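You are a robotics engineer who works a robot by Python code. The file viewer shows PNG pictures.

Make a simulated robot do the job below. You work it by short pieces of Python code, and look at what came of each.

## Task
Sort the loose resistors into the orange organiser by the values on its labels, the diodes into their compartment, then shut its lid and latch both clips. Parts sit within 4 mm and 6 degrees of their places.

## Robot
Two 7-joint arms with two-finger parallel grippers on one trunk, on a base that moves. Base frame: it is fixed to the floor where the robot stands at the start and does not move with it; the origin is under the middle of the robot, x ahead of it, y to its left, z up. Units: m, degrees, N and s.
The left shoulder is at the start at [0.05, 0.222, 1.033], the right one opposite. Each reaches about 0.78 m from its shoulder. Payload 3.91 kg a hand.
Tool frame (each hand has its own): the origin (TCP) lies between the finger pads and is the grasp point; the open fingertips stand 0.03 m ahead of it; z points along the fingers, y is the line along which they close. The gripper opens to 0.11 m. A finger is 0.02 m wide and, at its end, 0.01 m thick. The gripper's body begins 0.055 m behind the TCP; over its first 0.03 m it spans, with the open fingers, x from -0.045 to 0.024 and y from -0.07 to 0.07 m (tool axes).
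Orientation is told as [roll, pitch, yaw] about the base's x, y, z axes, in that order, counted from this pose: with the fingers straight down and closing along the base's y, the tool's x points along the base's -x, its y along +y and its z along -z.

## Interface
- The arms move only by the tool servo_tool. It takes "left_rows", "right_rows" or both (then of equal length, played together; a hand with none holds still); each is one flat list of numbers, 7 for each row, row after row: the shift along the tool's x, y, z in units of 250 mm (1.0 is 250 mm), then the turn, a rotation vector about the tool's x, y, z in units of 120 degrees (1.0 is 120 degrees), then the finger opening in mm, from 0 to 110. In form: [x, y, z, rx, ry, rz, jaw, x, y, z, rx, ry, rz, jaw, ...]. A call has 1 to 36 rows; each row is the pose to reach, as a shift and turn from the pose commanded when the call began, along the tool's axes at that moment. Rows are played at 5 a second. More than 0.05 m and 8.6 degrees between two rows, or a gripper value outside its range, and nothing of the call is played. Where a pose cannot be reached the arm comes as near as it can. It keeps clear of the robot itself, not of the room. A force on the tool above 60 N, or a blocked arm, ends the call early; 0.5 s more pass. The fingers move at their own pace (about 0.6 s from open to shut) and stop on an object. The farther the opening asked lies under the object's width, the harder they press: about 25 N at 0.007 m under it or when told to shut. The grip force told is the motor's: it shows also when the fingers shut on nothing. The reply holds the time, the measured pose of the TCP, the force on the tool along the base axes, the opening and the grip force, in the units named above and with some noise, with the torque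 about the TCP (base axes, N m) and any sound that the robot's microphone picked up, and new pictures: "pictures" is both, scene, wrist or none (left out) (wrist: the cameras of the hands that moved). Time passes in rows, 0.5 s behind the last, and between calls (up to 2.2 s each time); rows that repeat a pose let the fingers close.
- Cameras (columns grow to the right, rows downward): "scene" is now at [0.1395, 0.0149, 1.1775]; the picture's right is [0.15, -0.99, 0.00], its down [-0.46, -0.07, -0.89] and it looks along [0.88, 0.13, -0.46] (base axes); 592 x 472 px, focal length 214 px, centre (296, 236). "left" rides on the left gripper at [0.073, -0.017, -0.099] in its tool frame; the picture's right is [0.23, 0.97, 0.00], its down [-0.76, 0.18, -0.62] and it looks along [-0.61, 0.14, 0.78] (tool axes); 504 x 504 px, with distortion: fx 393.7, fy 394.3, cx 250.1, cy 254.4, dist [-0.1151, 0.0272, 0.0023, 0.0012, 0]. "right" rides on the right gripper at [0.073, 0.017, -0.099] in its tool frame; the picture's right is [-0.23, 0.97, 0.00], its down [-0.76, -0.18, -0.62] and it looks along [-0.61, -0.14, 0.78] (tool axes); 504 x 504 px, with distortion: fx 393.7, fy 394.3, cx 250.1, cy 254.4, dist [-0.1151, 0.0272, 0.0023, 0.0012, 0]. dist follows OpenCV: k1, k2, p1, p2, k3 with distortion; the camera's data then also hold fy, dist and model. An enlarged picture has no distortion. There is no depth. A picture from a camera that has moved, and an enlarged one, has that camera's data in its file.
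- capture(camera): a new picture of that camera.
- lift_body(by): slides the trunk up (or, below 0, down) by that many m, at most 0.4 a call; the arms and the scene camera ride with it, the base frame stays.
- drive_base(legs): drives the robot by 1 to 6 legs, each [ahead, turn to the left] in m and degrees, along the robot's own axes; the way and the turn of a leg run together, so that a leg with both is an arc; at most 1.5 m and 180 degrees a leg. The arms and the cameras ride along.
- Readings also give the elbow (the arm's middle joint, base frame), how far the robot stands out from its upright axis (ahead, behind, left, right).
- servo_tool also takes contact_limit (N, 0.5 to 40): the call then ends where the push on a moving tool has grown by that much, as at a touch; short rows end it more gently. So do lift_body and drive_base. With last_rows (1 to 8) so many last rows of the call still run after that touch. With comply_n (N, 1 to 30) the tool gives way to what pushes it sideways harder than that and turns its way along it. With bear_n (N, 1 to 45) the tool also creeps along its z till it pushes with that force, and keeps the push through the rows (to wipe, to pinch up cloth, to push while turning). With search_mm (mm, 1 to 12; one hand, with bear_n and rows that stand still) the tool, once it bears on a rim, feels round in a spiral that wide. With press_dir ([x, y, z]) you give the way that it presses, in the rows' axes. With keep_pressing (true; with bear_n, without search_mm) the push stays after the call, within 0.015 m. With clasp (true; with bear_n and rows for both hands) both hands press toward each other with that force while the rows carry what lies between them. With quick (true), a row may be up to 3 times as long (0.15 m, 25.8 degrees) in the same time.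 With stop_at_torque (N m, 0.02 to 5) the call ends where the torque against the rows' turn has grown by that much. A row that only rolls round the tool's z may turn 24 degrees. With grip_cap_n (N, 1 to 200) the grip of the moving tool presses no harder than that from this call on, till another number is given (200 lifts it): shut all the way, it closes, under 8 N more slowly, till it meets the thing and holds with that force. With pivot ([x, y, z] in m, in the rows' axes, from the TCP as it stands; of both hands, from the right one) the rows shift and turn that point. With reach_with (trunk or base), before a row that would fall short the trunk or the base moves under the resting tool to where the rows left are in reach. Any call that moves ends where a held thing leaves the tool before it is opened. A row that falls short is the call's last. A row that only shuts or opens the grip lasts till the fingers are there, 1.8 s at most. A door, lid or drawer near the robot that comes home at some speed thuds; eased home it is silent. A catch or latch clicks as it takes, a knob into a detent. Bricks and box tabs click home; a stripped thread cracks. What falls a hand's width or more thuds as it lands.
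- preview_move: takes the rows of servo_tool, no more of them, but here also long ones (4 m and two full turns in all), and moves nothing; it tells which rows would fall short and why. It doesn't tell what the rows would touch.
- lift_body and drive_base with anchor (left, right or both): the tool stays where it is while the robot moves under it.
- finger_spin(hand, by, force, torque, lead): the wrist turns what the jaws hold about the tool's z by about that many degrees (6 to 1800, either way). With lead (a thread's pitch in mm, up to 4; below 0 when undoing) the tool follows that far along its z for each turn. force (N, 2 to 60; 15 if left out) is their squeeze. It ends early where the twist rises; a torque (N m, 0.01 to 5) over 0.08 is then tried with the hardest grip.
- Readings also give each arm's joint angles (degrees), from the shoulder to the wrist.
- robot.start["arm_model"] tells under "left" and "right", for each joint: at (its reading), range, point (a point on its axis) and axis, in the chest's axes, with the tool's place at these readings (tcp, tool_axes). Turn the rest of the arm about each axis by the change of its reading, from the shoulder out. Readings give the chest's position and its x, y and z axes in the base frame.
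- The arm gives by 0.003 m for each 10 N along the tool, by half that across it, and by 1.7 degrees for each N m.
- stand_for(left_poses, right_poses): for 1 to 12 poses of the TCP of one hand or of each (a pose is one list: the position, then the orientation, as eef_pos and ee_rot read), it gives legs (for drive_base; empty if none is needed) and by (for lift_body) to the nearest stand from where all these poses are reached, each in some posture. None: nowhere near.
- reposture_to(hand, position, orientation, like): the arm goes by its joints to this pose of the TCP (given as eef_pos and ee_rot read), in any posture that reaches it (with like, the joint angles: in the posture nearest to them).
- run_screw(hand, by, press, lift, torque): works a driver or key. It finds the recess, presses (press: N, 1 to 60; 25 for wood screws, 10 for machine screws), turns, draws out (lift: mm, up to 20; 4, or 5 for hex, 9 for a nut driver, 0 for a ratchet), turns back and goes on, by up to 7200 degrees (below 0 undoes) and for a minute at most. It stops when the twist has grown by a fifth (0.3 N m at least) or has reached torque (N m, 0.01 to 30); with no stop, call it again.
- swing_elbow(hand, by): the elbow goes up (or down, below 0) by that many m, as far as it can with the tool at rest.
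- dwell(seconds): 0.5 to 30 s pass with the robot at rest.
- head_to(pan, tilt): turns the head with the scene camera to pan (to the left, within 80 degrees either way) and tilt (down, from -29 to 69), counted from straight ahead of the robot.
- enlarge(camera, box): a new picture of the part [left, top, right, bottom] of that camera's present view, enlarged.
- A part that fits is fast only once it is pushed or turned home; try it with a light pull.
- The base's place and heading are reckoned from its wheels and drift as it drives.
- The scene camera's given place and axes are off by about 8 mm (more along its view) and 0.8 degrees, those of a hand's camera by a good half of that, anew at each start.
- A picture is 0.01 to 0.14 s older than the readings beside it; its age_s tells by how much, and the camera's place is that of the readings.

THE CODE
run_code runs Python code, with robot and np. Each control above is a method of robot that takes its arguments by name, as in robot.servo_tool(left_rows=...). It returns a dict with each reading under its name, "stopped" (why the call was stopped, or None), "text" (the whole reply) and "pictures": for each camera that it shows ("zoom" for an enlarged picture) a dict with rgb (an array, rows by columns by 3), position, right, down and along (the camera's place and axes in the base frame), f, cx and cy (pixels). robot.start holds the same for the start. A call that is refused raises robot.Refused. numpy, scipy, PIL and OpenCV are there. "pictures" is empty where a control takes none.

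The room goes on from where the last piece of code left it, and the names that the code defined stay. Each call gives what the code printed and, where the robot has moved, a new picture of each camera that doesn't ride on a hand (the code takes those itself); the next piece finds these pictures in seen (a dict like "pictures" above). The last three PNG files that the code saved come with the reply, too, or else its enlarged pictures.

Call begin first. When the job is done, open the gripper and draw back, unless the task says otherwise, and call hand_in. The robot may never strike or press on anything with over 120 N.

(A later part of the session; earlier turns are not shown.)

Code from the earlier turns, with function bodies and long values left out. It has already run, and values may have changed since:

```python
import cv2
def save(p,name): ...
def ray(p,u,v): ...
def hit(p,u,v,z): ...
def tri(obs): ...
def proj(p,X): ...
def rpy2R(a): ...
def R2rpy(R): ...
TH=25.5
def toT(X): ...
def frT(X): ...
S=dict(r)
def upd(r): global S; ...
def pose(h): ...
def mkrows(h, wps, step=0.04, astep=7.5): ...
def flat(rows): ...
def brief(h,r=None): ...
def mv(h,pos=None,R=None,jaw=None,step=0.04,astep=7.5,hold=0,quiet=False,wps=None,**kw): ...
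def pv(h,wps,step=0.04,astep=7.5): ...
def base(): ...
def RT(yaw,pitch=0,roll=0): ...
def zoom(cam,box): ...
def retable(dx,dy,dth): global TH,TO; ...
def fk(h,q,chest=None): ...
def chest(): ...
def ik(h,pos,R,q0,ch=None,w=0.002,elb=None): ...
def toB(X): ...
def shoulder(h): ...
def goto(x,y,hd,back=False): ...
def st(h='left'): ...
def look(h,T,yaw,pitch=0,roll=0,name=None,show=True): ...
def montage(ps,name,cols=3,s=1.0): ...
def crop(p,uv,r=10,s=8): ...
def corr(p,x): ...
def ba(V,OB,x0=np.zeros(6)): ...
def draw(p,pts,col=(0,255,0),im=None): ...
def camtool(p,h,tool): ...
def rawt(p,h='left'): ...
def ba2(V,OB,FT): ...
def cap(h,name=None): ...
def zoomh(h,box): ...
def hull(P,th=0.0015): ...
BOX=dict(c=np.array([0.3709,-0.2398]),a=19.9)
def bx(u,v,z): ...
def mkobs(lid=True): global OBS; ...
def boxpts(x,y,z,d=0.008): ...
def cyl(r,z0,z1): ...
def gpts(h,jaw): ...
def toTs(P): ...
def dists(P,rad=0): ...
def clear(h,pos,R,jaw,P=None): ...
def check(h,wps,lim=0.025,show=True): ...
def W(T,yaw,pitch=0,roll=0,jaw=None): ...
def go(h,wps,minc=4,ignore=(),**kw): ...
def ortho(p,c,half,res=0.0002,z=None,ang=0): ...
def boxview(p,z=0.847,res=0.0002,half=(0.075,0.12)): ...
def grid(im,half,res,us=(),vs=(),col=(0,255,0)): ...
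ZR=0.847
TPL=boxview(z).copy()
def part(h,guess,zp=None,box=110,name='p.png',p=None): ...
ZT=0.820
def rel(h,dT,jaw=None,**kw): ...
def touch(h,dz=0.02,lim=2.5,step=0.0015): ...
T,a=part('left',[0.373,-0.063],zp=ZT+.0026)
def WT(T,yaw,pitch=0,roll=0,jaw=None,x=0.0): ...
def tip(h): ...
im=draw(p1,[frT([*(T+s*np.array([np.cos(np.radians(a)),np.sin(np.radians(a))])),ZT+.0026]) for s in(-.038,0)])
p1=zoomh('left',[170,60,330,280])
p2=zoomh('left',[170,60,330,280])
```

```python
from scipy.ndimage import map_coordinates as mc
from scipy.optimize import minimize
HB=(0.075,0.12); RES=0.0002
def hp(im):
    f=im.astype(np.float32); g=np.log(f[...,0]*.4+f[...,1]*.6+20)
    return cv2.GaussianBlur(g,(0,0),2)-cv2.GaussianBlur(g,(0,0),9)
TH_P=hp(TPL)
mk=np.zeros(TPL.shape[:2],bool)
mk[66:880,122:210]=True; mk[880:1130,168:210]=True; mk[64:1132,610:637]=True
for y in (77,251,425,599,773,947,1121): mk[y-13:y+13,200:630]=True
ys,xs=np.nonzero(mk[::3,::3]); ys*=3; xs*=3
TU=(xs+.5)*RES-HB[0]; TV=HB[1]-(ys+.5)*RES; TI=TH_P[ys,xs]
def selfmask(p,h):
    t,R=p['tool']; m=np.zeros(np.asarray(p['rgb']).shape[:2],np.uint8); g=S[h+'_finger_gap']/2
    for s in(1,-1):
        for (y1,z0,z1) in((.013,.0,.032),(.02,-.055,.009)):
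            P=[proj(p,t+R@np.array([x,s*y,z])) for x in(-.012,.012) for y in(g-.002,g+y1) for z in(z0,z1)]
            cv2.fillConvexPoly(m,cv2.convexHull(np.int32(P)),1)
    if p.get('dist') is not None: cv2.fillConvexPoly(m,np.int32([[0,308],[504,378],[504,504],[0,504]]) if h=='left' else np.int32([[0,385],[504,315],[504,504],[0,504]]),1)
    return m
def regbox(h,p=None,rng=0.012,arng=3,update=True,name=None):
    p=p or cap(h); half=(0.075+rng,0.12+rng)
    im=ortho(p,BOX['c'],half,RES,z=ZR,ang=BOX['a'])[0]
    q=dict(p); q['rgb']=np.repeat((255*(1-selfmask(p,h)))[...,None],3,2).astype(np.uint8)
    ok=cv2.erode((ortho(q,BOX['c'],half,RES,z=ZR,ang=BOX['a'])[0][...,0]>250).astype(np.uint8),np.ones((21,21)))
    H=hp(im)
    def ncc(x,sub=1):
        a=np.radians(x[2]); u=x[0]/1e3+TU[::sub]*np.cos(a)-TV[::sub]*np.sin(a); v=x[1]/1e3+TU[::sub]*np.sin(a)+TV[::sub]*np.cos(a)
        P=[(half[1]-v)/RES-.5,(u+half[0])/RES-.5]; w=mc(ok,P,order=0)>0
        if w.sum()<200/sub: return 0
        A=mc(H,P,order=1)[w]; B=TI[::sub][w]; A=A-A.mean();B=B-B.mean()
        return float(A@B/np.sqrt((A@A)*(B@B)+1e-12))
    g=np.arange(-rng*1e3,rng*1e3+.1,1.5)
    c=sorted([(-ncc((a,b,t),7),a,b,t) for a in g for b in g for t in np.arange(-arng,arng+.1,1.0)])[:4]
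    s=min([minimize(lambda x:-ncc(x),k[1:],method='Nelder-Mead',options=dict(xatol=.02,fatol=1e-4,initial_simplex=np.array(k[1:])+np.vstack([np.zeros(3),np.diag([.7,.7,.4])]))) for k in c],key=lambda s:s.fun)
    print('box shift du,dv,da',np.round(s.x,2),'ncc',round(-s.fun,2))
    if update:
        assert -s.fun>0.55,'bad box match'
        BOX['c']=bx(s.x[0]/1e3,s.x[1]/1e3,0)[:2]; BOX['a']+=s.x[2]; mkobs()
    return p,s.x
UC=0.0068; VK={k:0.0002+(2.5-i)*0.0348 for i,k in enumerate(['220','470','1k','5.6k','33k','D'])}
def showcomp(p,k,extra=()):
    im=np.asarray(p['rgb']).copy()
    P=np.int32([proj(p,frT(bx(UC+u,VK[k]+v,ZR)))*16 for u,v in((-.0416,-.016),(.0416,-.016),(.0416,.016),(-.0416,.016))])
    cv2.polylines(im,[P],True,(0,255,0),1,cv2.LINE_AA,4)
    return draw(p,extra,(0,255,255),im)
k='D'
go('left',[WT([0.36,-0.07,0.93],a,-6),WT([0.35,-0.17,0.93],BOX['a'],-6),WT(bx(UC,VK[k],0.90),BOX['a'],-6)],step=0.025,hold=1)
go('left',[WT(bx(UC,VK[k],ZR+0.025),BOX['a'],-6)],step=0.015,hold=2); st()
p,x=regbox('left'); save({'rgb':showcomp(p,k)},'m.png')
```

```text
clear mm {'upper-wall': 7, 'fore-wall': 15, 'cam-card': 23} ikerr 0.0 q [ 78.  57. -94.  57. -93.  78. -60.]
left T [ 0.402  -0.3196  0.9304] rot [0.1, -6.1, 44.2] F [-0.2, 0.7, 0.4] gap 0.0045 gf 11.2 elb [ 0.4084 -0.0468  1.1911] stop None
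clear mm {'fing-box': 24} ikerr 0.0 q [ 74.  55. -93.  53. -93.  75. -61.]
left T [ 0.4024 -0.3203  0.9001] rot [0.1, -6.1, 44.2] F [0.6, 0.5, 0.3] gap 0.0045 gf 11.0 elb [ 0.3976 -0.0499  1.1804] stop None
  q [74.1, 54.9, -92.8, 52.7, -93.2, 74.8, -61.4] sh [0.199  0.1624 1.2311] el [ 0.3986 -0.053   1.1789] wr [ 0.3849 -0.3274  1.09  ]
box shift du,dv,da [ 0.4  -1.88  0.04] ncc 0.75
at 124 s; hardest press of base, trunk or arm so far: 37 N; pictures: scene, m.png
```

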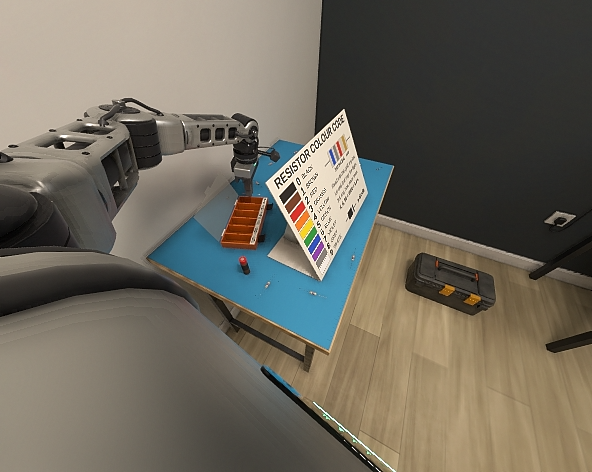

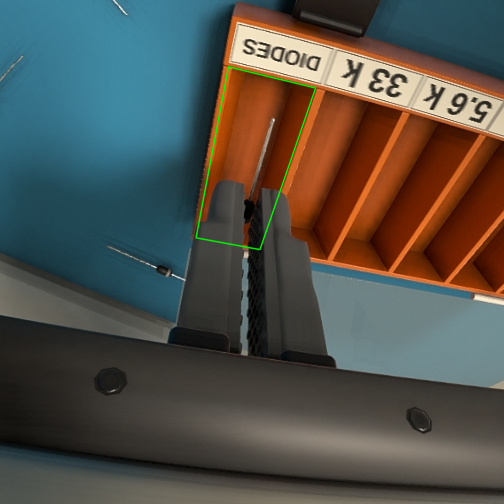

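```python
go('left',[WT(bx(UC,VK[k],ZR+0.002),BOX['a'],-6)],step=0.008,hold=2,contact_limit=3,ignore=('fing-box',))
p,x=regbox('left',rng=0.004,arng=1); 
z=zoomh('left',[150,70,370,290]); print(tip('left'),bx(UC,VK[k],ZR))
save({'rgb':showcomp(z,k,[frT(bx(UC-.038,VK[k],tip('left')[2]+.0016))])},'m.png')
```

```text
clear mm {'fing-box': 1} ikerr 0.0 q [ 72.  53. -93.  49. -93.  72. -63.]
left T [ 0.4041 -0.3218  0.8804] rot [0.2, -6.1, 43.6] F [-0.5, 0.1, 0.3] gap 0.0045 gf 11.2 elb [ 0.3893 -0.0599  1.1676] stop None
box shift du,dv,da [ 2.25  0.02 -0.08] ncc 0.94
[ 0.407  -0.3206  0.8506] [ 0.4077 -0.3199  0.847 ]
at 126 s; hardest press of base, trunk or arm so far: 37 N; pictures: scene, m.png
```

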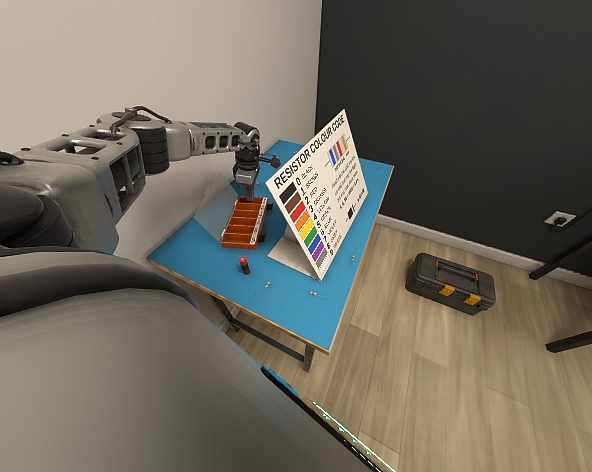

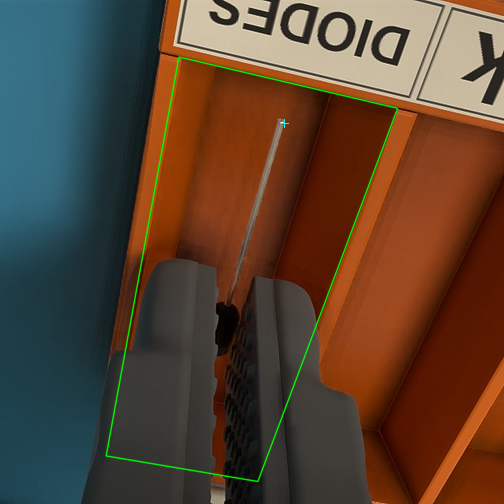

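```python
w=WT(bx(UC,VK[k],ZR-0.014),BOX['a'],-6)
r=mv('left',w[0],w[1],step=0.003,contact_limit=2.5,hold=1); print(tip('left'))
p1=cap('left')
mv('left',jaw=8,hold=3)
p2=cap('left')
rel('left',[0,0,0.04],step=0.008)
go('left',[WT(bx(UC,VK[k]+0.02,ZR+0.06),BOX['a'],-6,jaw=40)],hold=2)
p3,x=regbox('left',rng=0.004,arng=1); montage([p1,p2,showcomp(p3,k)],'m.png')
```

```text
left T [ 0.4035 -0.3205  0.8697] rot [-0.2, -5.8, 44.0] F [-0.2, -0.5, -0.4] gap 0.0045 gf 11.3 elb [ 0.3886 -0.0587  1.162 ] stop stopped in row 6 (left hand): the force on the tool changed by as much as was asked; the commanded pose now lies on the row's line, as far along as the tool got
[ 0.4064 -0.3196  0.8399]
left T [ 0.4048 -0.3218  0.8691] rot [-0.2, -5.8, 44.0] F [0.4, 0.0, 1.3] gap 0.0072 gf 0.0 elb [ 0.3855 -0.0567  1.1647] stop None
left T [ 0.4038 -0.322   0.9076] rot [-0.3, -5.8, 44.0] F [-0.5, -0.8, 0.5] gap 0.0071 gf 0.1 elb [ 0.3993 -0.048   1.1812] stop None
clear mm {} ikerr 0.0 q [ 78.  62. -92.  65. -95.  79. -56.]
left T [ 0.3986 -0.302   0.9367] rot [-0.3, -5.8, 44.0] F [0.9, -0.3, -0.6] gap 0.04 gf 0.1 elb [ 0.4229 -0.0301  1.197 ] stop None
box shift du,dv,da [-0.64 -0.84  0.19] ncc 0.91
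at 131 s; hardest press of base, trunk or arm so far: 37 N; pictures: scene, m.png
```

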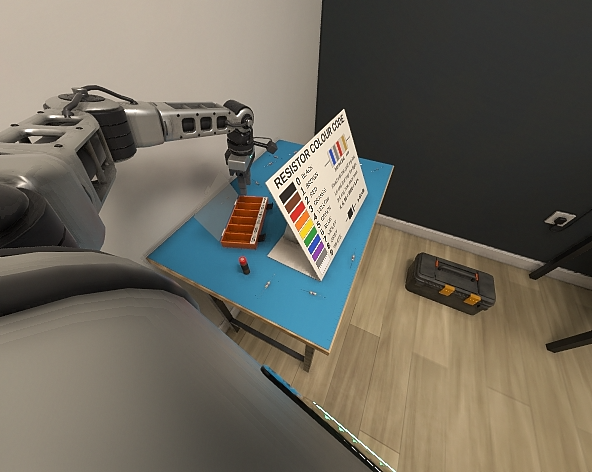

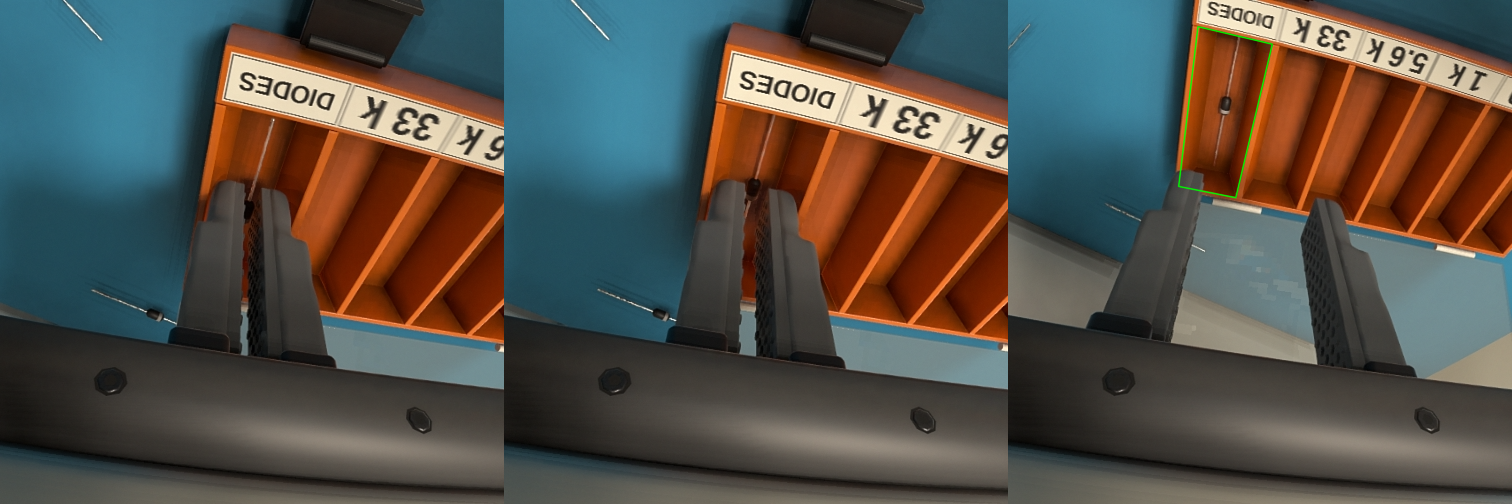

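```python
def axv(a): return np.array([np.cos(np.radians(a)),np.sin(np.radians(a))])
def near(a,ref): return a+180*round((ref-a)/180)
CUR={}
def hover(h,guess,yaw,pitch=0,roll=0,via=(),z=0.885,rad=0.003,ignore=()):
    go(h,list(via)+[WT([*guess,z],yaw,pitch,roll,jaw=34)],step=0.03,hold=2,quiet=True,ignore=ignore)
    T,a=part(h,guess,zp=ZT+rad); a=near(a,yaw); CUR[h]=dict(T=T,a=a,pitch=pitch,roll=roll,rad=rad,x=0.0); st(h)
    return T,a
def pick(h,x=0.0,ignore=(),jaw=22,minc=4):
    c=CUR[h]; c['x']=x; T,a=c['T'],c['a']; lift=0.01*abs(np.sin(np.radians(c['pitch'])))+0.02*abs(np.sin(np.radians(c['roll'])))
    check(h,[WT([*T,ZT+lift],a,c['pitch'],c['roll'],jaw=jaw,x=x)],lim=0.012)
    go(h,[WT([*T,ZT+lift+0.012],a,c['pitch'],c['roll'],jaw=jaw,x=x)],step=0.012,hold=1,quiet=True,ignore=ignore,minc=minc)
    p1=zoomh(h,[130,50,370,290])
    T2,a2=part(h,T,zp=ZT+c['rad'],p=p1,name='q.png'); a2=near(a2,a)
    assert np.linalg.norm(T2-T)<0.004 and abs(a2-a)<5,'part moved'
    w=WT([*T2,ZT+lift+0.004],a2,c['pitch'],c['roll'],x=x); w2=WT([*T2,ZT+lift-0.006],a2,c['pitch'],c['roll'],x=x)
    rows=mkrows(h,[w],0.004)+[]
    rows=mkrows(h,[w,w2],0.0015); r=upd(robot.servo_tool(**{h+'_rows':flat(rows)},contact_limit=2.5)); print('touch',tip(h),r['stopped'] is not None)
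    assert r['stopped'] and abs(tip(h)[2]-ZT-lift)<0.0035,'odd touch'
    rel(h,[0,0,0.0003],jaw=0,hold=4,grip_cap_n=10,quiet=True)
    rel(h,[0,0,0.035],step=0.009,quiet=True)
    p2=zoomh(h,[130,50,370,290]); t,R=p2['tool']
    cen=t+R@np.array([x,0,0.03-c['rad']+lift]); d=frT([*axv(a2),0])-frT([0,0,0])
    c['im']=draw(p2,[cen-0.038*d,cen]); c['a']=a2
    print('gap',S[h+'_finger_gap'],S[h+'_gripper_force']); assert S[h+'_finger_gap']>0.003,'missed'
def place(h,k,via=(),dv=0.0,depth=0.005,pitch=None):
    c=CUR[h]; pitch=c['pitch'] if pitch is None else pitch; x=c['x']
    Wp=lambda z,v=0,j=None:WT(bx(UC,VK[k]+v,z),BOX['a'],pitch,x=x,jaw=j)
    go(h,list(via)+[Wp(ZR+0.055)],step=0.03,quiet=True)
    go(h,[Wp(ZR+0.025)],step=0.015,hold=2,quiet=True)
    assert S[h+'_finger_gap']>0.003,'lost'
    p,_=regbox(h)
    go(h,[Wp(ZR+0.004,dv)],step=0.008,hold=2,contact_limit=3,ignore=('fing-box',),quiet=True)
    p,_=regbox(h,rng=0.004,arng=1); p1=showcomp(p,k,[frT(bx(UC-.038,VK[k]+dv,tip(h)[2]+.003))])
    w=Wp(ZR-depth,dv); r=mv(h,w[0],w[1],step=0.003,contact_limit=2.5,quiet=True); print('release at',tip(h),bool(r['stopped']))
    assert tip(h)[2]<ZR+0.0005,'caught on rim'
    mv(h,jaw=S[h+'_finger_gap']*1000+4,hold=3,quiet=True)
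    rel(h,[0,0,0.03],step=0.008,quiet=True)
    go(h,[WT(bx(UC,VK[k],ZR+0.06),BOX['a'],pitch,jaw=50)],hold=2,quiet=True)
    p3=cap(h); montage([c['im'],p1,showcomp(p3,k)],'m.png')
T,a=hover('left',[0.197,-0.071],-90,via=[WT([0.35,-0.17,0.93],20,-6),WT([0.34,-0.07,0.93],-20),WT([0.32,-0.06,0.925],-90),WT([0.197,-0.071,0.925],-90)])
```

```text
clear mm {'upper-wall': 7, 'fore-wall': 15, 'cam-card': 20} ikerr 0.0 q [  68.   73.  -98.  134. -115.   75. -105.]
part at [ 0.1945 -0.0706] ang 87.5 len 19.4 wid 6.3 score 30.0
  q [65.4, 72.4, -95.5, 133.7, -115.6, 75.2, -105.4] sh [0.1981 0.1617 1.2363] el [0.4561 0.0195 1.1893] wr [ 0.1951 -0.0712  1.1054]
at 137 s; hardest press of base, trunk or arm so far: 37 N; pictures: scene, p.png
```

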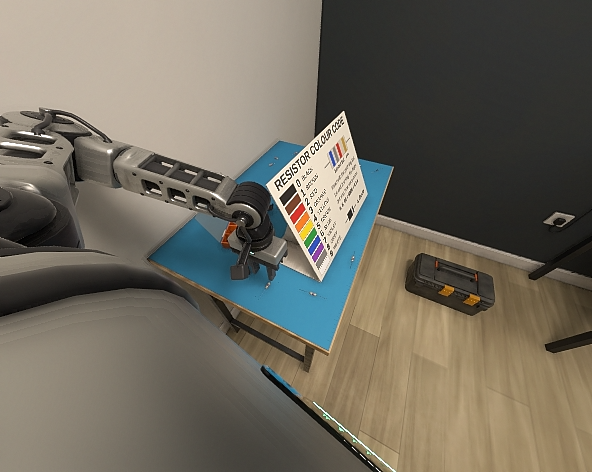

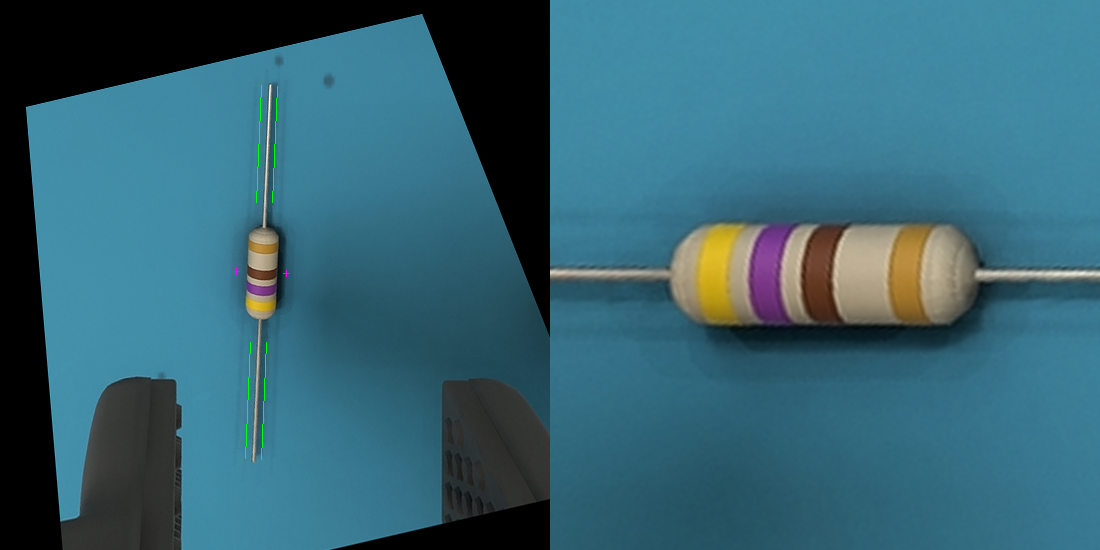

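```python
pick('left')
a=CUR['left']['a']
place('left','470',via=[WT([0.197,-0.07,0.92],a),WT([0.33,-0.075,0.92],a),WT([0.35,-0.10,0.92],BOX['a'])])
```

```text
clear mm {} ikerr 0.0 q [  58.   67. -100.  125. -125.   67. -106.]
clear mm {} ikerr 0.0 q [  60.   68.  -99.  127. -124.   68. -107.]
part at [ 0.1951 -0.0715] ang 87.6 len 20.2 wid 6.4 score 30.0
touch [ 0.1955 -0.0707  0.8191] True
gap 0.005 10.8
clear mm {'upper-wall': 9, 'fore-wall': 17} ikerr 0.0 q [ 72.  82. -91. 101. -96.  71. -40.]
clear mm {'fing-box': 25} ikerr 0.0 q [ 63.  79. -88.  98. -99.  67. -41.]
box shift du,dv,da [-1.17  0.67 -0.04] ncc 0.96
clear mm {'fing-box': 4} ikerr 0.0 q [  61.   78.  -89.   96. -100.   64.  -41.]
box shift du,dv,da [ 0.43 -0.32 -0.02] ncc 0.98
release at [ 0.3593 -0.1883  0.8423] False
clear mm {} ikerr 0.0 q [ 65.  82. -84. 101. -97.  72. -41.]
at 158 s; hardest press of base, trunk or arm so far: 37 N; pictures: scene, q.png, m.png
```

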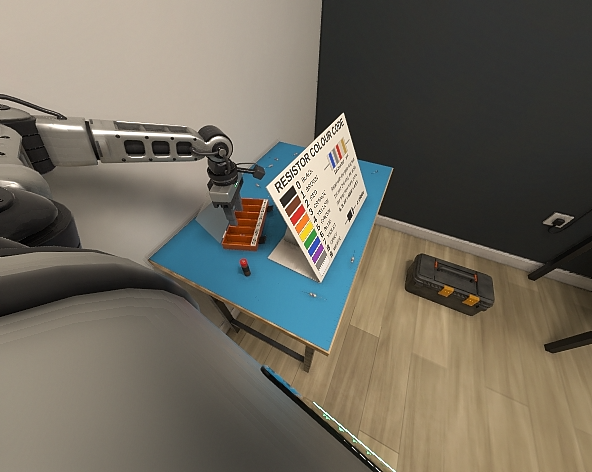

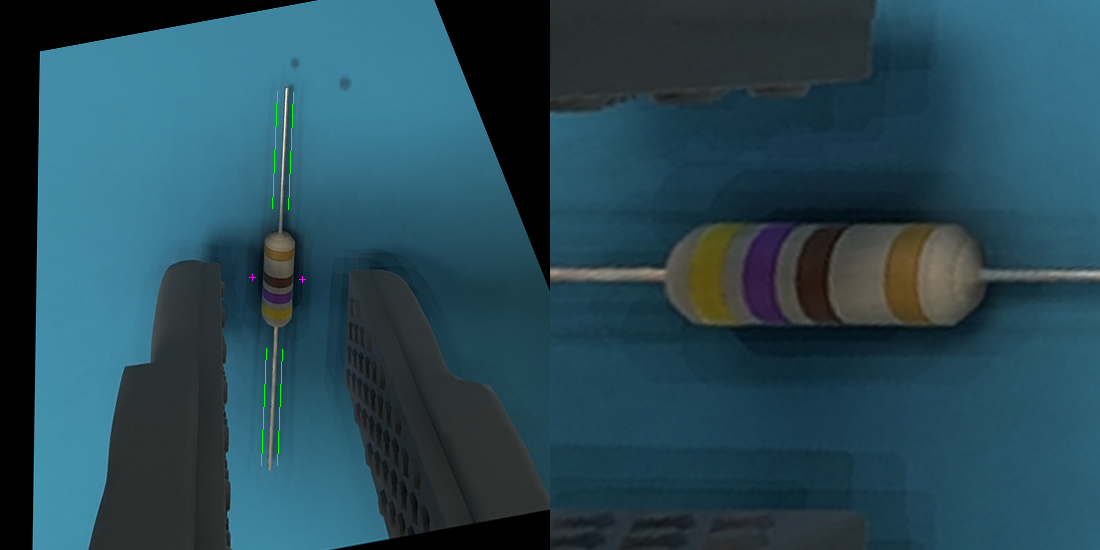

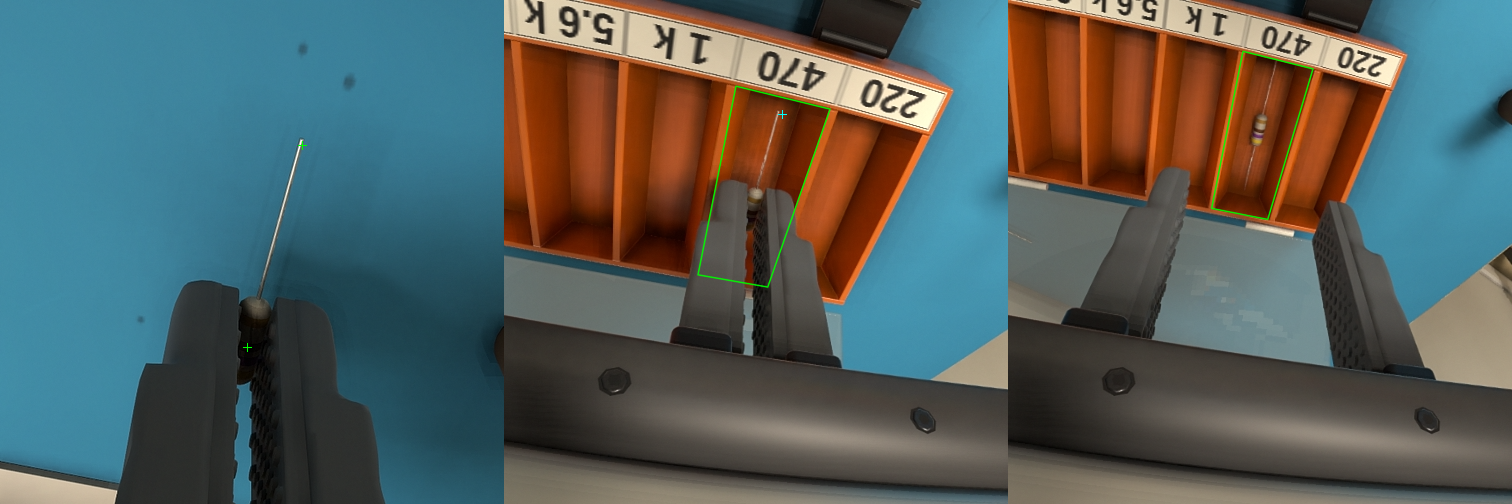

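```python
zs=zoom('scene',[250,235,370,320])
print(toT(hit(seen['scene'],312,295,ZT)),toT(hit(seen['scene'],353,259,ZT)),toT(hit(seen['scene'],319,284,ZT)))
for pit in (0,-8,-12,-16):
  for yaw in (-15,165):
    w=WT([0.078,-0.1,ZT+0.002],yaw,pit if yaw<90 else -pit); c=clear('left',w[0],w[1],22); print(pit,yaw,{k:round(v*1000) for k,v in c.items() if v<0.03})
```

```text
[ 0.0839 -0.1034  0.82  ] [ 0.0185 -0.2602  0.82  ] [ 0.0791 -0.1409  0.82  ]
0 -15 {'body-card': 0, 'fing-card': 11}
0 165 {'body-card': 18, 'cam-card': 13, 'fing-card': 11}
-8 -15 {'body-card': 13, 'fing-card': 12}
-8 165 {'body-card': 30, 'cam-card': 17, 'fing-card': 12}
-12 -15 {'body-card': 20, 'fing-card': 13}
-12 165 {'cam-card': 19, 'fing-card': 13}
-16 -15 {'body-card': 26, 'fing-card': 15}
-16 165 {'cam-card': 21, 'fing-card': 15}
at 158 s; hardest press of base, trunk or arm so far: 37 N; pictures: 182_zoom.png
```

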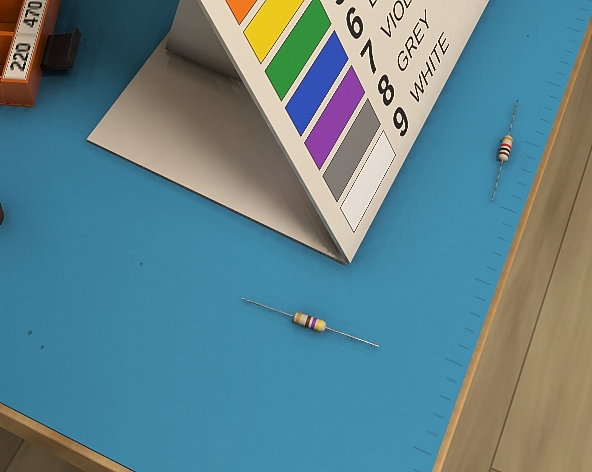

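```python
d=toT(hit(zs,243,299,ZT))-toT(hit(zs,379,347,ZT)); a=np.degrees(np.arctan2(d[1],d[0])); print(a)
T,a=hover('left',[0.076,-0.104],a,-10,via=[WT([0.35,-0.10,0.92],20),WT([0.33,-0.075,0.92],-80),WT([0.12,-0.07,0.92],-80),WT([0.07,-0.08,0.90],a,-10)],z=0.875)
```

```text
4.7859408052891155
clear mm {'upper-wall': 10, 'fore-card': 12, 'fing-card': 15, 'body-card': 17, 'fore-wall': 18} ikerr 0.0 q [  54.   37.  -80.  115. -121.  101.   -0.]
part at [ 0.0769 -0.1004] ang 4.8 len 20.1 wid 6.3 score 30.0
  q [59.7, 37.0, -85.8, 115.7, -117.5, 97.7, 2.8] sh [0.1985 0.1625 1.2383] el [ 0.3243 -0.0775  1.1136] wr [ 0.0378 -0.1064  1.0924]
at 169 s; hardest press of base, trunk or arm so far: 37 N; pictures: scene, p.png
```

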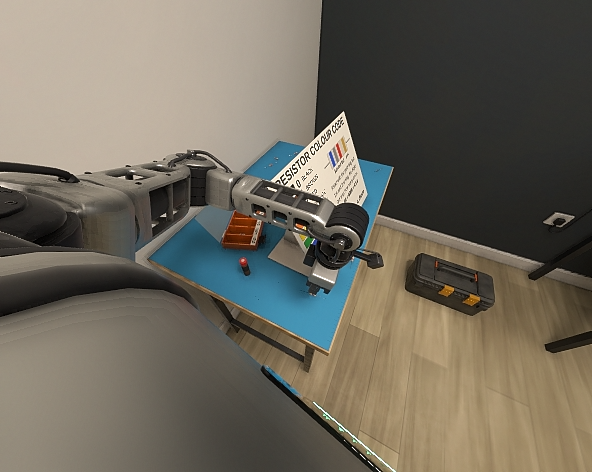

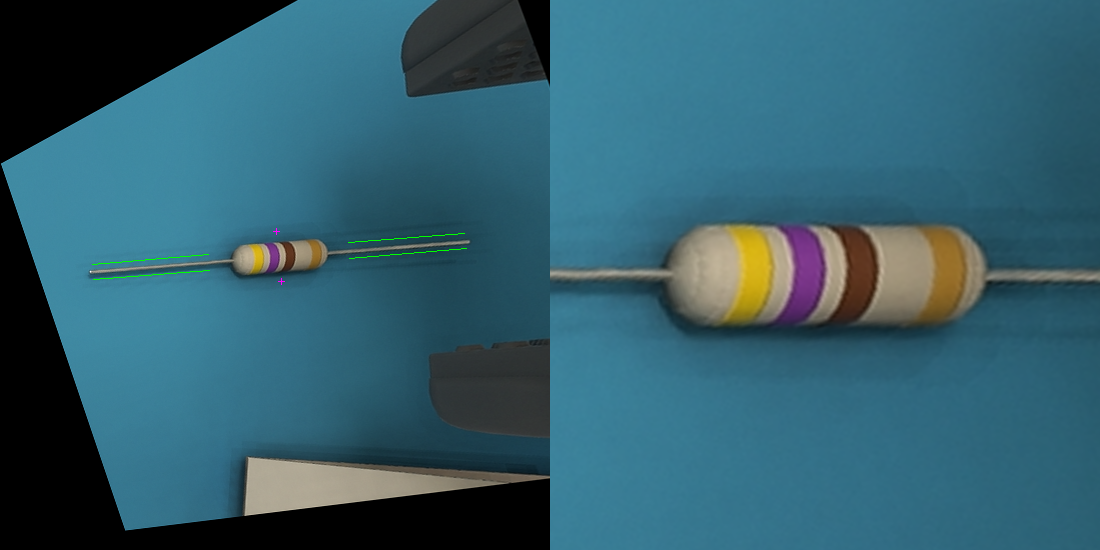

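```python
pick('left',x=0.002)
a=CUR['left']['a']; st()
place('left','470',via=[WT([0.07,-0.08,0.90],a,-10),WT([0.12,-0.07,0.92],-80),WT([0.33,-0.075,0.92],-80),WT([0.36,-0.10,0.92],BOX['a'],-6)],pitch=-7)
```

```text
clear mm {'body-card': 0, 'fore-card': 8} ikerr 0.0 q [  55.   36.  -90.  110. -124.   91.    1.]
clear mm {'body-card': 5, 'fore-card': 8, 'fing-card': 13} ikerr 0.0 q [  56.   37.  -89.  112. -122.   93.    1.]
part at [ 0.077  -0.1014] ang 4.6 len 20.9 wid 6.3 score 29.8
touch [ 0.0789 -0.0991  0.8219] True
gap 0.0053 11.1
  q [57.6, 37.4, -87.2, 115.3, -120.3, 95.4, 2.3] sh [0.1985 0.1623 1.2383] el [ 0.327  -0.0721  1.106 ] wr [ 0.0414 -0.1003  1.0743]
clear mm {'upper-wall': 8, 'fore-card': 13, 'fore-wall': 16, 'body-card': 17} ikerr 0.0 q [  71.   78.  -90.  101. -102.   78.  -36.]
clear mm {'fing-box': 24} ikerr 0.0 q [  59.   76.  -82.   98. -105.   75.  -36.]
box shift du,dv,da [ 0.12  0.63 -0.05] ncc 0.96
clear mm {'fing-box': 3} ikerr 0.0 q [  57.   75.  -83.   96. -106.   72.  -36.]
box shift du,dv,da [ 0.7  -0.15  0.11] ncc 0.95
release at [ 0.3598 -0.1882  0.842 ] False
clear mm {} ikerr 0.0 q [  62.   78.  -79.  101. -103.   81.  -36.]
at 193 s; hardest press of base, trunk or arm so far: 37 N; pictures: scene, q.png, m.png
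```

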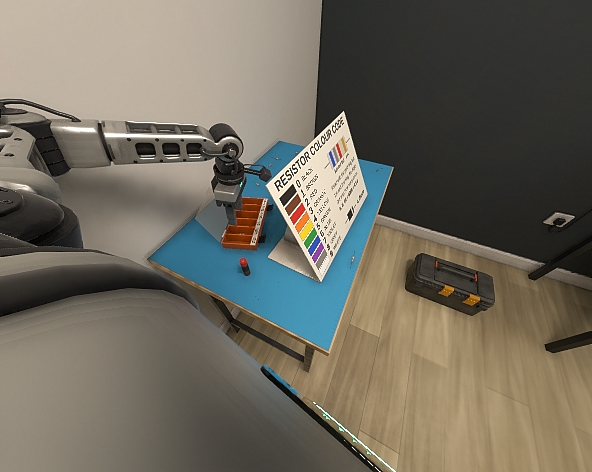

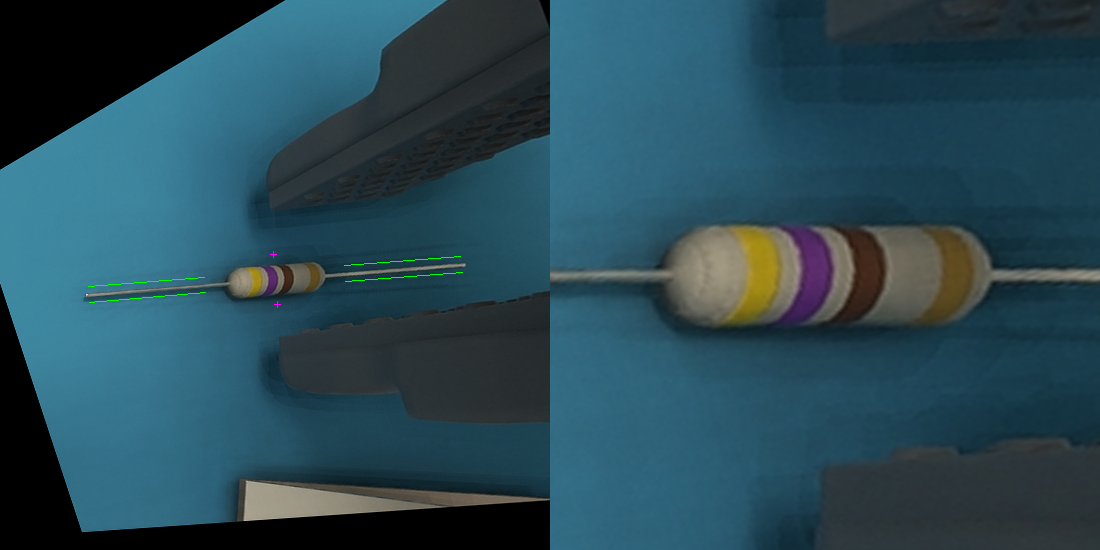

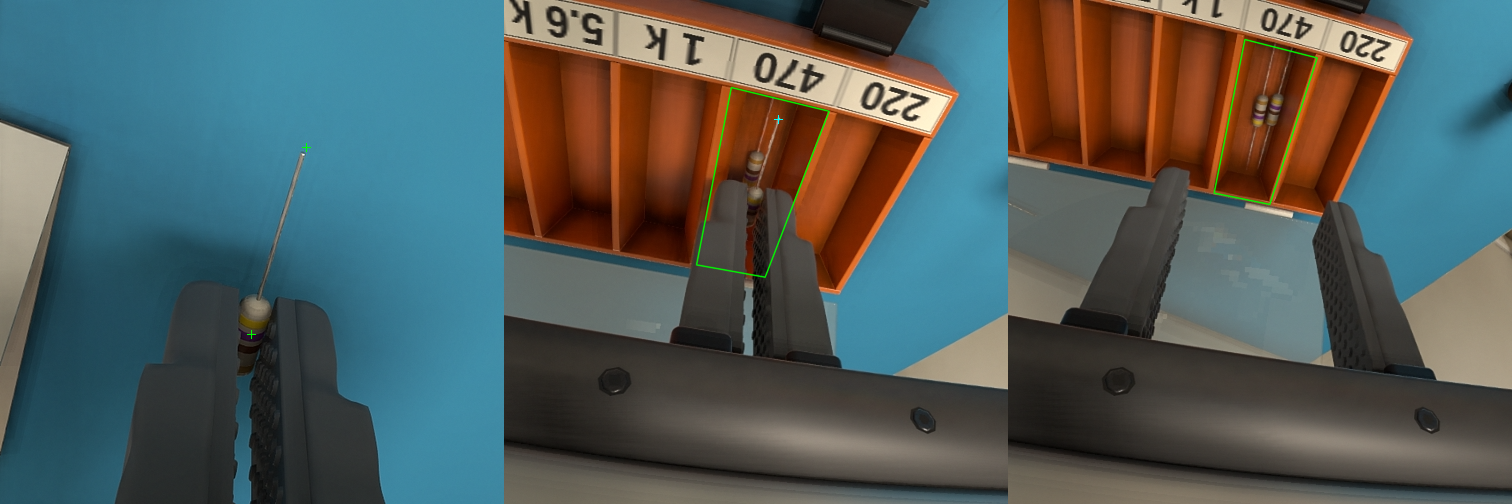

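```python
def frB(X):
    x,y,h=S['robot x, y, heading'];h=np.radians(h)
    return np.r_[x+X[0]*np.cos(h)-X[1]*np.sin(h),y+X[0]*np.sin(h)+X[1]*np.cos(h),X[2:]]
go('left',[WT([0.37,-0.19,1.0],20,jaw=40),WT([0.37,-0.19,1.17],-30)]); st()
hd=base()[2]
go('left',[W(toT(frB([0.45,0.12,1.22])),hd+50)]); st(); print(S['stands out'])
```

```text
clear mm {'upper-wall': 20} ikerr 0.0 q [112.  80. -86.  96. -83. 115. -92.]
left T [ 0.3689 -0.1898  1.201 ] rot [0.1, -0.1, -5.8] F [-0.3, 0.3, -0.8] gap 0.0403 gf 0.1 elb [0.4717 0.0473 1.2657] stop None
  q [108.9, 80.0, -82.8, 96.7, -83.2, 115.3, -92.0] sh [0.1983 0.1623 1.2397] el [0.4733 0.0495 1.2651] wr [ 0.3697 -0.1895  1.3897]
clear mm {} ikerr 0.0 q [108.  29. -83.  88. -74. 106. -68.]
left T [ 0.0272 -0.2124  1.2204] rot [0.2, 0.1, -25.5] F [-0.4, 0.0, 0.3] gap 0.0403 gf 0.0 elb [ 0.2865 -0.1026  1.3422] stop None
  q [113.2, 29.5, -89.5, 88.5, -69.7, 102.4, -68.9] sh [0.1992 0.1627 1.2373] el [ 0.2864 -0.1021  1.3433] wr [ 0.0284 -0.2126  1.4108]
[0.506, 0.293, 0.412, 0.552]
at 198 s; hardest press of base, trunk or arm so far: 37 N; pictures: scene
```

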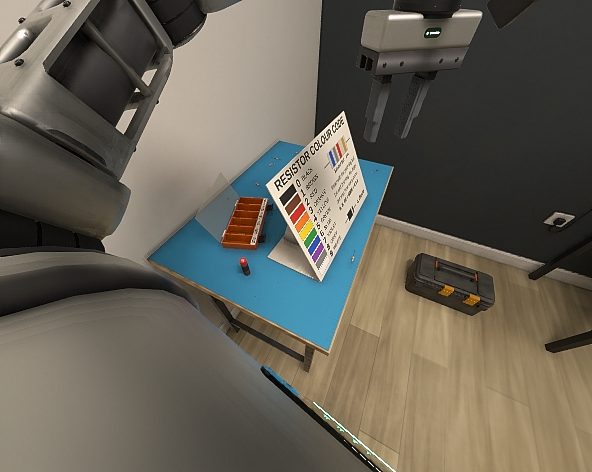

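```python
go('left',[WT([0.005,-0.255,1.12],-92,jaw=34)]); st()
r=upd(robot.swing_elbow(hand='left',by=0.09)); st()
check('left',[WT([0.013,-0.26,0.82],-92)],lim=0.08)
go('left',[WT([0.01,-0.26,1.0],-92)],step=0.03); st()
check('left',[WT([0.013,-0.26,0.82],-92)],lim=0.08)
```

```text
clear mm {} ikerr 0.0 q [ 104.   24.  -91.   81.  -79.   97. -116.]
left T [ 0.0028 -0.2576  1.1489] rot [0.0, 0.1, -67.9] F [0.5, -0.5, -0.2] gap 0.0344 gf 0.1 elb [ 0.258  -0.1263  1.2985] stop None
  q [102.6, 24.3, -89.7, 80.2, -79.4, 97.4, -115.9] sh [0.1989 0.1627 1.2373] el [ 0.2574 -0.1233  1.2984] wr [ 0.0049 -0.2574  1.3386]
  q [123.8, 18.5, -123.0, 80.5, -54.2, 77.7, -124.1] sh [0.1983 0.1619 1.2382] el [ 0.2359 -0.0926  1.3891] wr [ 0.004  -0.2572  1.339 ]
clear mm {'fing-card': 19, 'body-card': 19, 'upper-card': 43, 'fore-card': 48, 'wrist-card': 72} ikerr 0.0 q [  91.   11. -136.   70.  -70.   48. -121.]
clear mm {} ikerr 0.0 q [ 113.   18. -129.   84.  -62.   64. -121.]
left T [ 0.0108 -0.2606  1.0288] rot [-0.1, -0.6, -67.8] F [-0.4, -0.1, 0.2] gap 0.0344 gf 0.1 elb [ 0.2354 -0.119   1.3306] stop None
  q [111.6, 19.5, -126.5, 84.2, -64.9, 64.9, -120.0] sh [0.1981 0.1621 1.2377] el [ 0.2372 -0.1182  1.3319] wr [ 0.0119 -0.2596  1.2196]
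clear mm {'fing-card': 19, 'body-card': 19, 'upper-card': 35, 'fore-card': 43, 'wrist-card': 72} ikerr 0.0 q [  90.   12. -133.   70.  -73.   50. -121.]
at 203 s; hardest press of base, trunk or arm so far: 37 N; pictures: scene
```

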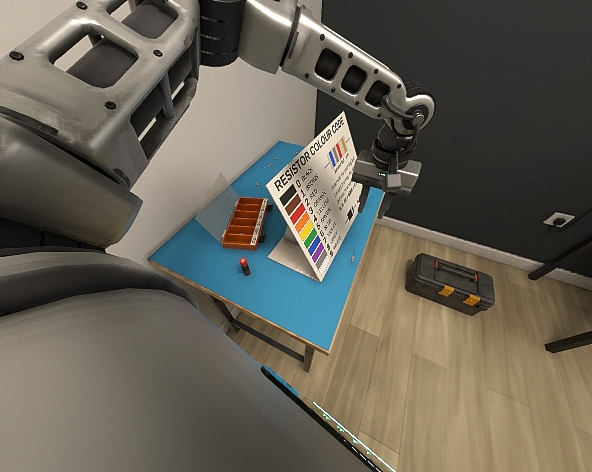

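```python
r=upd(robot.swing_elbow(hand='left',by=0.02)); st()
T,a=hover('left',[0.013,-0.26],-92)
check('left',[WT([*T,0.82],a)],lim=0.08)
```

```text
q [114.3, 17.2, -131.3, 84.1, -60.3, 61.8, -121.8] sh [0.1983 0.1638 1.2392] el [ 0.2272 -0.1132  1.3461] wr [ 0.0113 -0.2579  1.2204]
clear mm {} ikerr 0.0 q [ 100.   13. -136.   78.  -66.   51. -121.]
part at [ 0.0141 -0.2506] ang -85.4 len 19.5 wid 6.4 score 30.0
  q [96.1, 18.1, -127.0, 78.5, -75.0, 57.2, -118.7] sh [0.1981 0.1629 1.2372] el [ 0.2276 -0.1334  1.2559] wr [ 0.0168 -0.26    1.1045]
clear mm {'body-card': 14, 'fing-card': 17, 'upper-card': 27, 'fore-card': 33, 'wrist-card': 72} ikerr 0.0 q [  89.   15. -130.   73.  -78.   51. -111.]
at 205 s; hardest press of base, trunk or arm so far: 37 N; pictures: scene, p.png
```

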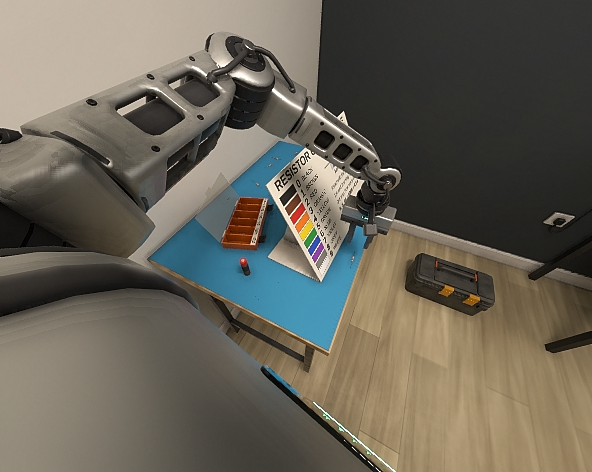

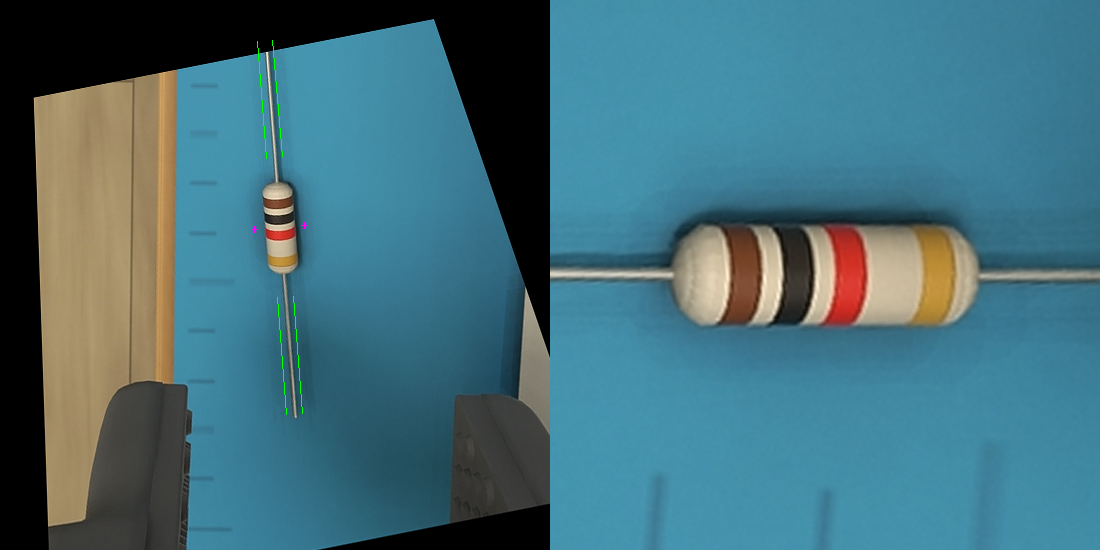

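```python
r=upd(robot.swing_elbow(hand='left',by=0.025)); st()
pick('left'); st()
a=CUR['left']['a']
go('left',[WT([0.01,-0.25,1.14],a)],step=0.03); st()
go('left',[WT([0.2,-0.23,1.14],-40),WT([0.37,-0.22,1.14],BOX['a'])],step=0.03); st()
place('left','1k',via=[WT([0.37,-0.22,0.95],BOX['a'])])
```

```text
q [100.9, 13.8, -136.1, 78.2, -65.7, 51.2, -121.4] sh [0.198  0.1629 1.2377] el [ 0.2076 -0.1324  1.2789] wr [ 0.0158 -0.2606  1.1054]
clear mm {} ikerr 0.0 q [  93.   10. -139.   73.  -68.   45. -114.]
clear mm {'body-card': 20} ikerr 0.0 q [  95.   11. -139.   75.  -68.   46. -113.]
part at [ 0.0139 -0.2505] ang -85.6 len 20.1 wid 6.4 score 30.0
touch [ 0.0134 -0.2511  0.8201] True
gap 0.0052 10.5
  q [90.3, 18.4, -123.5, 77.9, -81.9, 57.7, -109.2] sh [0.1987 0.1619 1.2381] el [ 0.229  -0.1346  1.2286] wr [ 0.0129 -0.2506  1.0762]
clear mm {} ikerr 0.0 q [ 119.   23. -110.   82.  -63.   87. -113.]
left T [ 0.0094 -0.2513  1.1702] rot [0.0, 0.4, -61.5] F [0.3, -0.2, 0.1] gap 0.0052 gf 10.1 elb [ 0.2555 -0.1015  1.3639] stop None
  q [117.9, 23.1, -109.1, 80.8, -63.3, 87.5, -113.6] sh [0.1986 0.162  1.2382] el [ 0.2557 -0.1024  1.364 ] wr [ 0.0094 -0.2529  1.3597]
clear mm {} ikerr 0.0 q [ 140.   75. -127.   92.  -78.  101.  -46.]
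left T [ 0.372  -0.2172  1.167 ] rot [-0.3, 0.3, 44.5] F [0.1, 0.0, -1.4] gap 0.0052 gf 10.5 elb [0.4678 0.0502 1.2988] stop None
  q [139.2, 75.9, -126.1, 92.6, -78.6, 101.0, -45.9] sh [0.1974 0.1624 1.2367] el [0.4675 0.0505 1.2958] wr [ 0.3728 -0.2153  1.3571]
clear mm {} ikerr 0.0 q [ 111.   73. -138.   91.  -84.   61.  -46.]
clear mm {'fing-box': 25} ikerr 0.0 q [ 100.   72. -130.   89.  -86.   59.  -46.]
box shift du,dv,da [-0.29 -0.55 -0.12] ncc 0.91
clear mm {'fing-box': 4} ikerr 0.0 q [  96.   71. -128.   87.  -86.   57.  -46.]
box shift du,dv,da [0.17 0.3  0.02] ncc 0.92
release at [ 0.371  -0.2226  0.8429] False
clear mm {} ikerr 0.0 q [ 103.   76. -125.   92.  -88.   67.  -46.]
at 229 s; hardest press of base, trunk or arm so far: 37 N; pictures: scene, q.png, m.png
```

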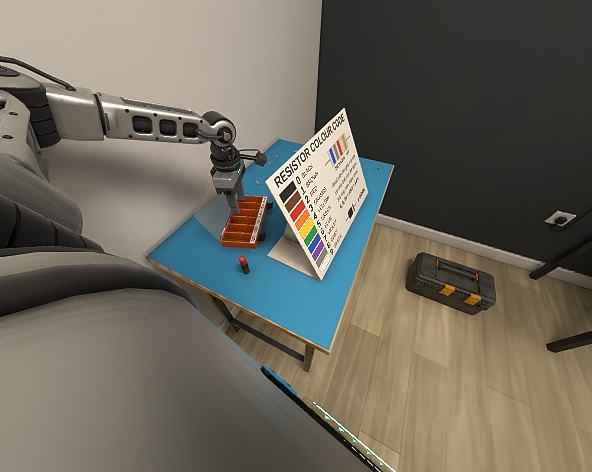

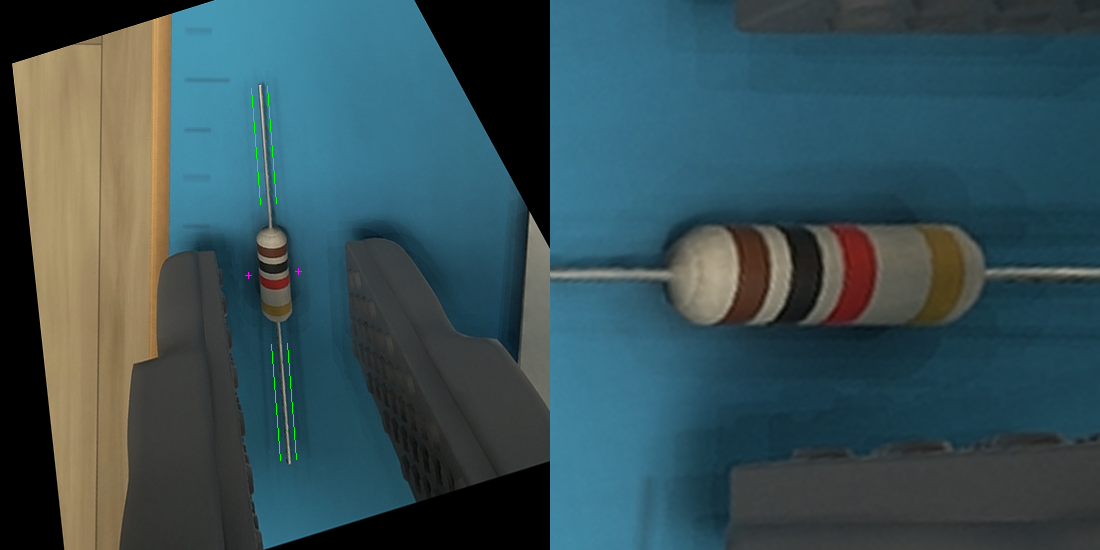

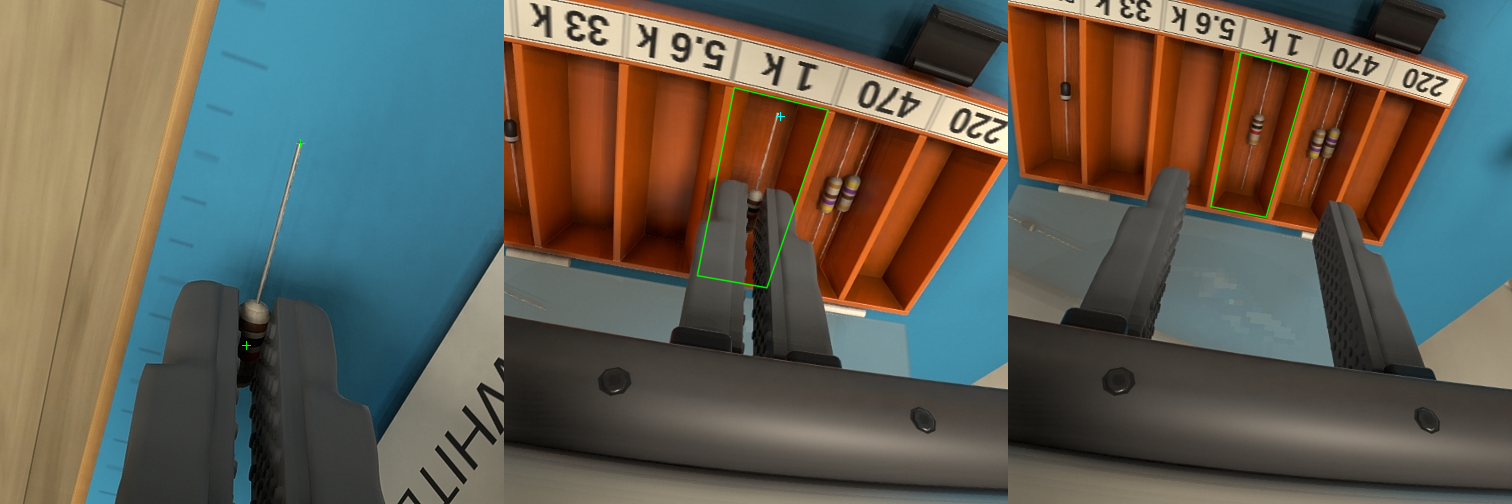

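```python
def parkL():
    t=tip('left'); yaw=S['left_ee_rot'][2]-TH
    go('left',[WT([max(t[0],0.37),t[1],1.17],yaw,jaw=40)],quiet=True) if t[2]<1.12 else None
    go('left',[W(toT(frB([0.45,0.12,1.22])),base()[2]+60)],quiet=True); st(); print(S['stands out'])
parkL()
r=upd(robot.drive_base(legs=[[0,-30],[-0.16,0],[0,38]])); print(base(),r['stopped'],S['stands out'])
r=upd(robot.drive_base(legs=[[0.19,0]])); print(base(),r['stopped'],shoulder('left')); print([l for l in r['text'].split('\n') if 'hardest' in l])
```

```text
clear mm {} ikerr 0.0 q [ 129.   73. -108.   87.  -80.  110.  -47.]
clear mm {} ikerr 0.0 q [117.  29. -94.  88. -67. 100. -61.]
  q [117.8, 28.5, -95.5, 87.3, -65.8, 99.1, -60.7] sh [0.1988 0.1621 1.233 ] el [ 0.2826 -0.0956  1.3577] wr [ 0.0249 -0.2146  1.4107]
[0.51, 0.293, 0.411, 0.551]
[  0.0893   0.3676 -90.6   ] None [0.51, 0.293, 0.411, 0.552]
[  0.0838   0.2498 -90.8   ] stopped in leg 1: the robot was blocked (the scanner: something stands in the base's way); the commanded pose is now the measured one [0.3076 0.1958 1.2316]
['hardest press of base, trunk or arm so far: 37 N']
at 244 s; hardest press of base, trunk or arm so far: 37 N; pictures: scene
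```

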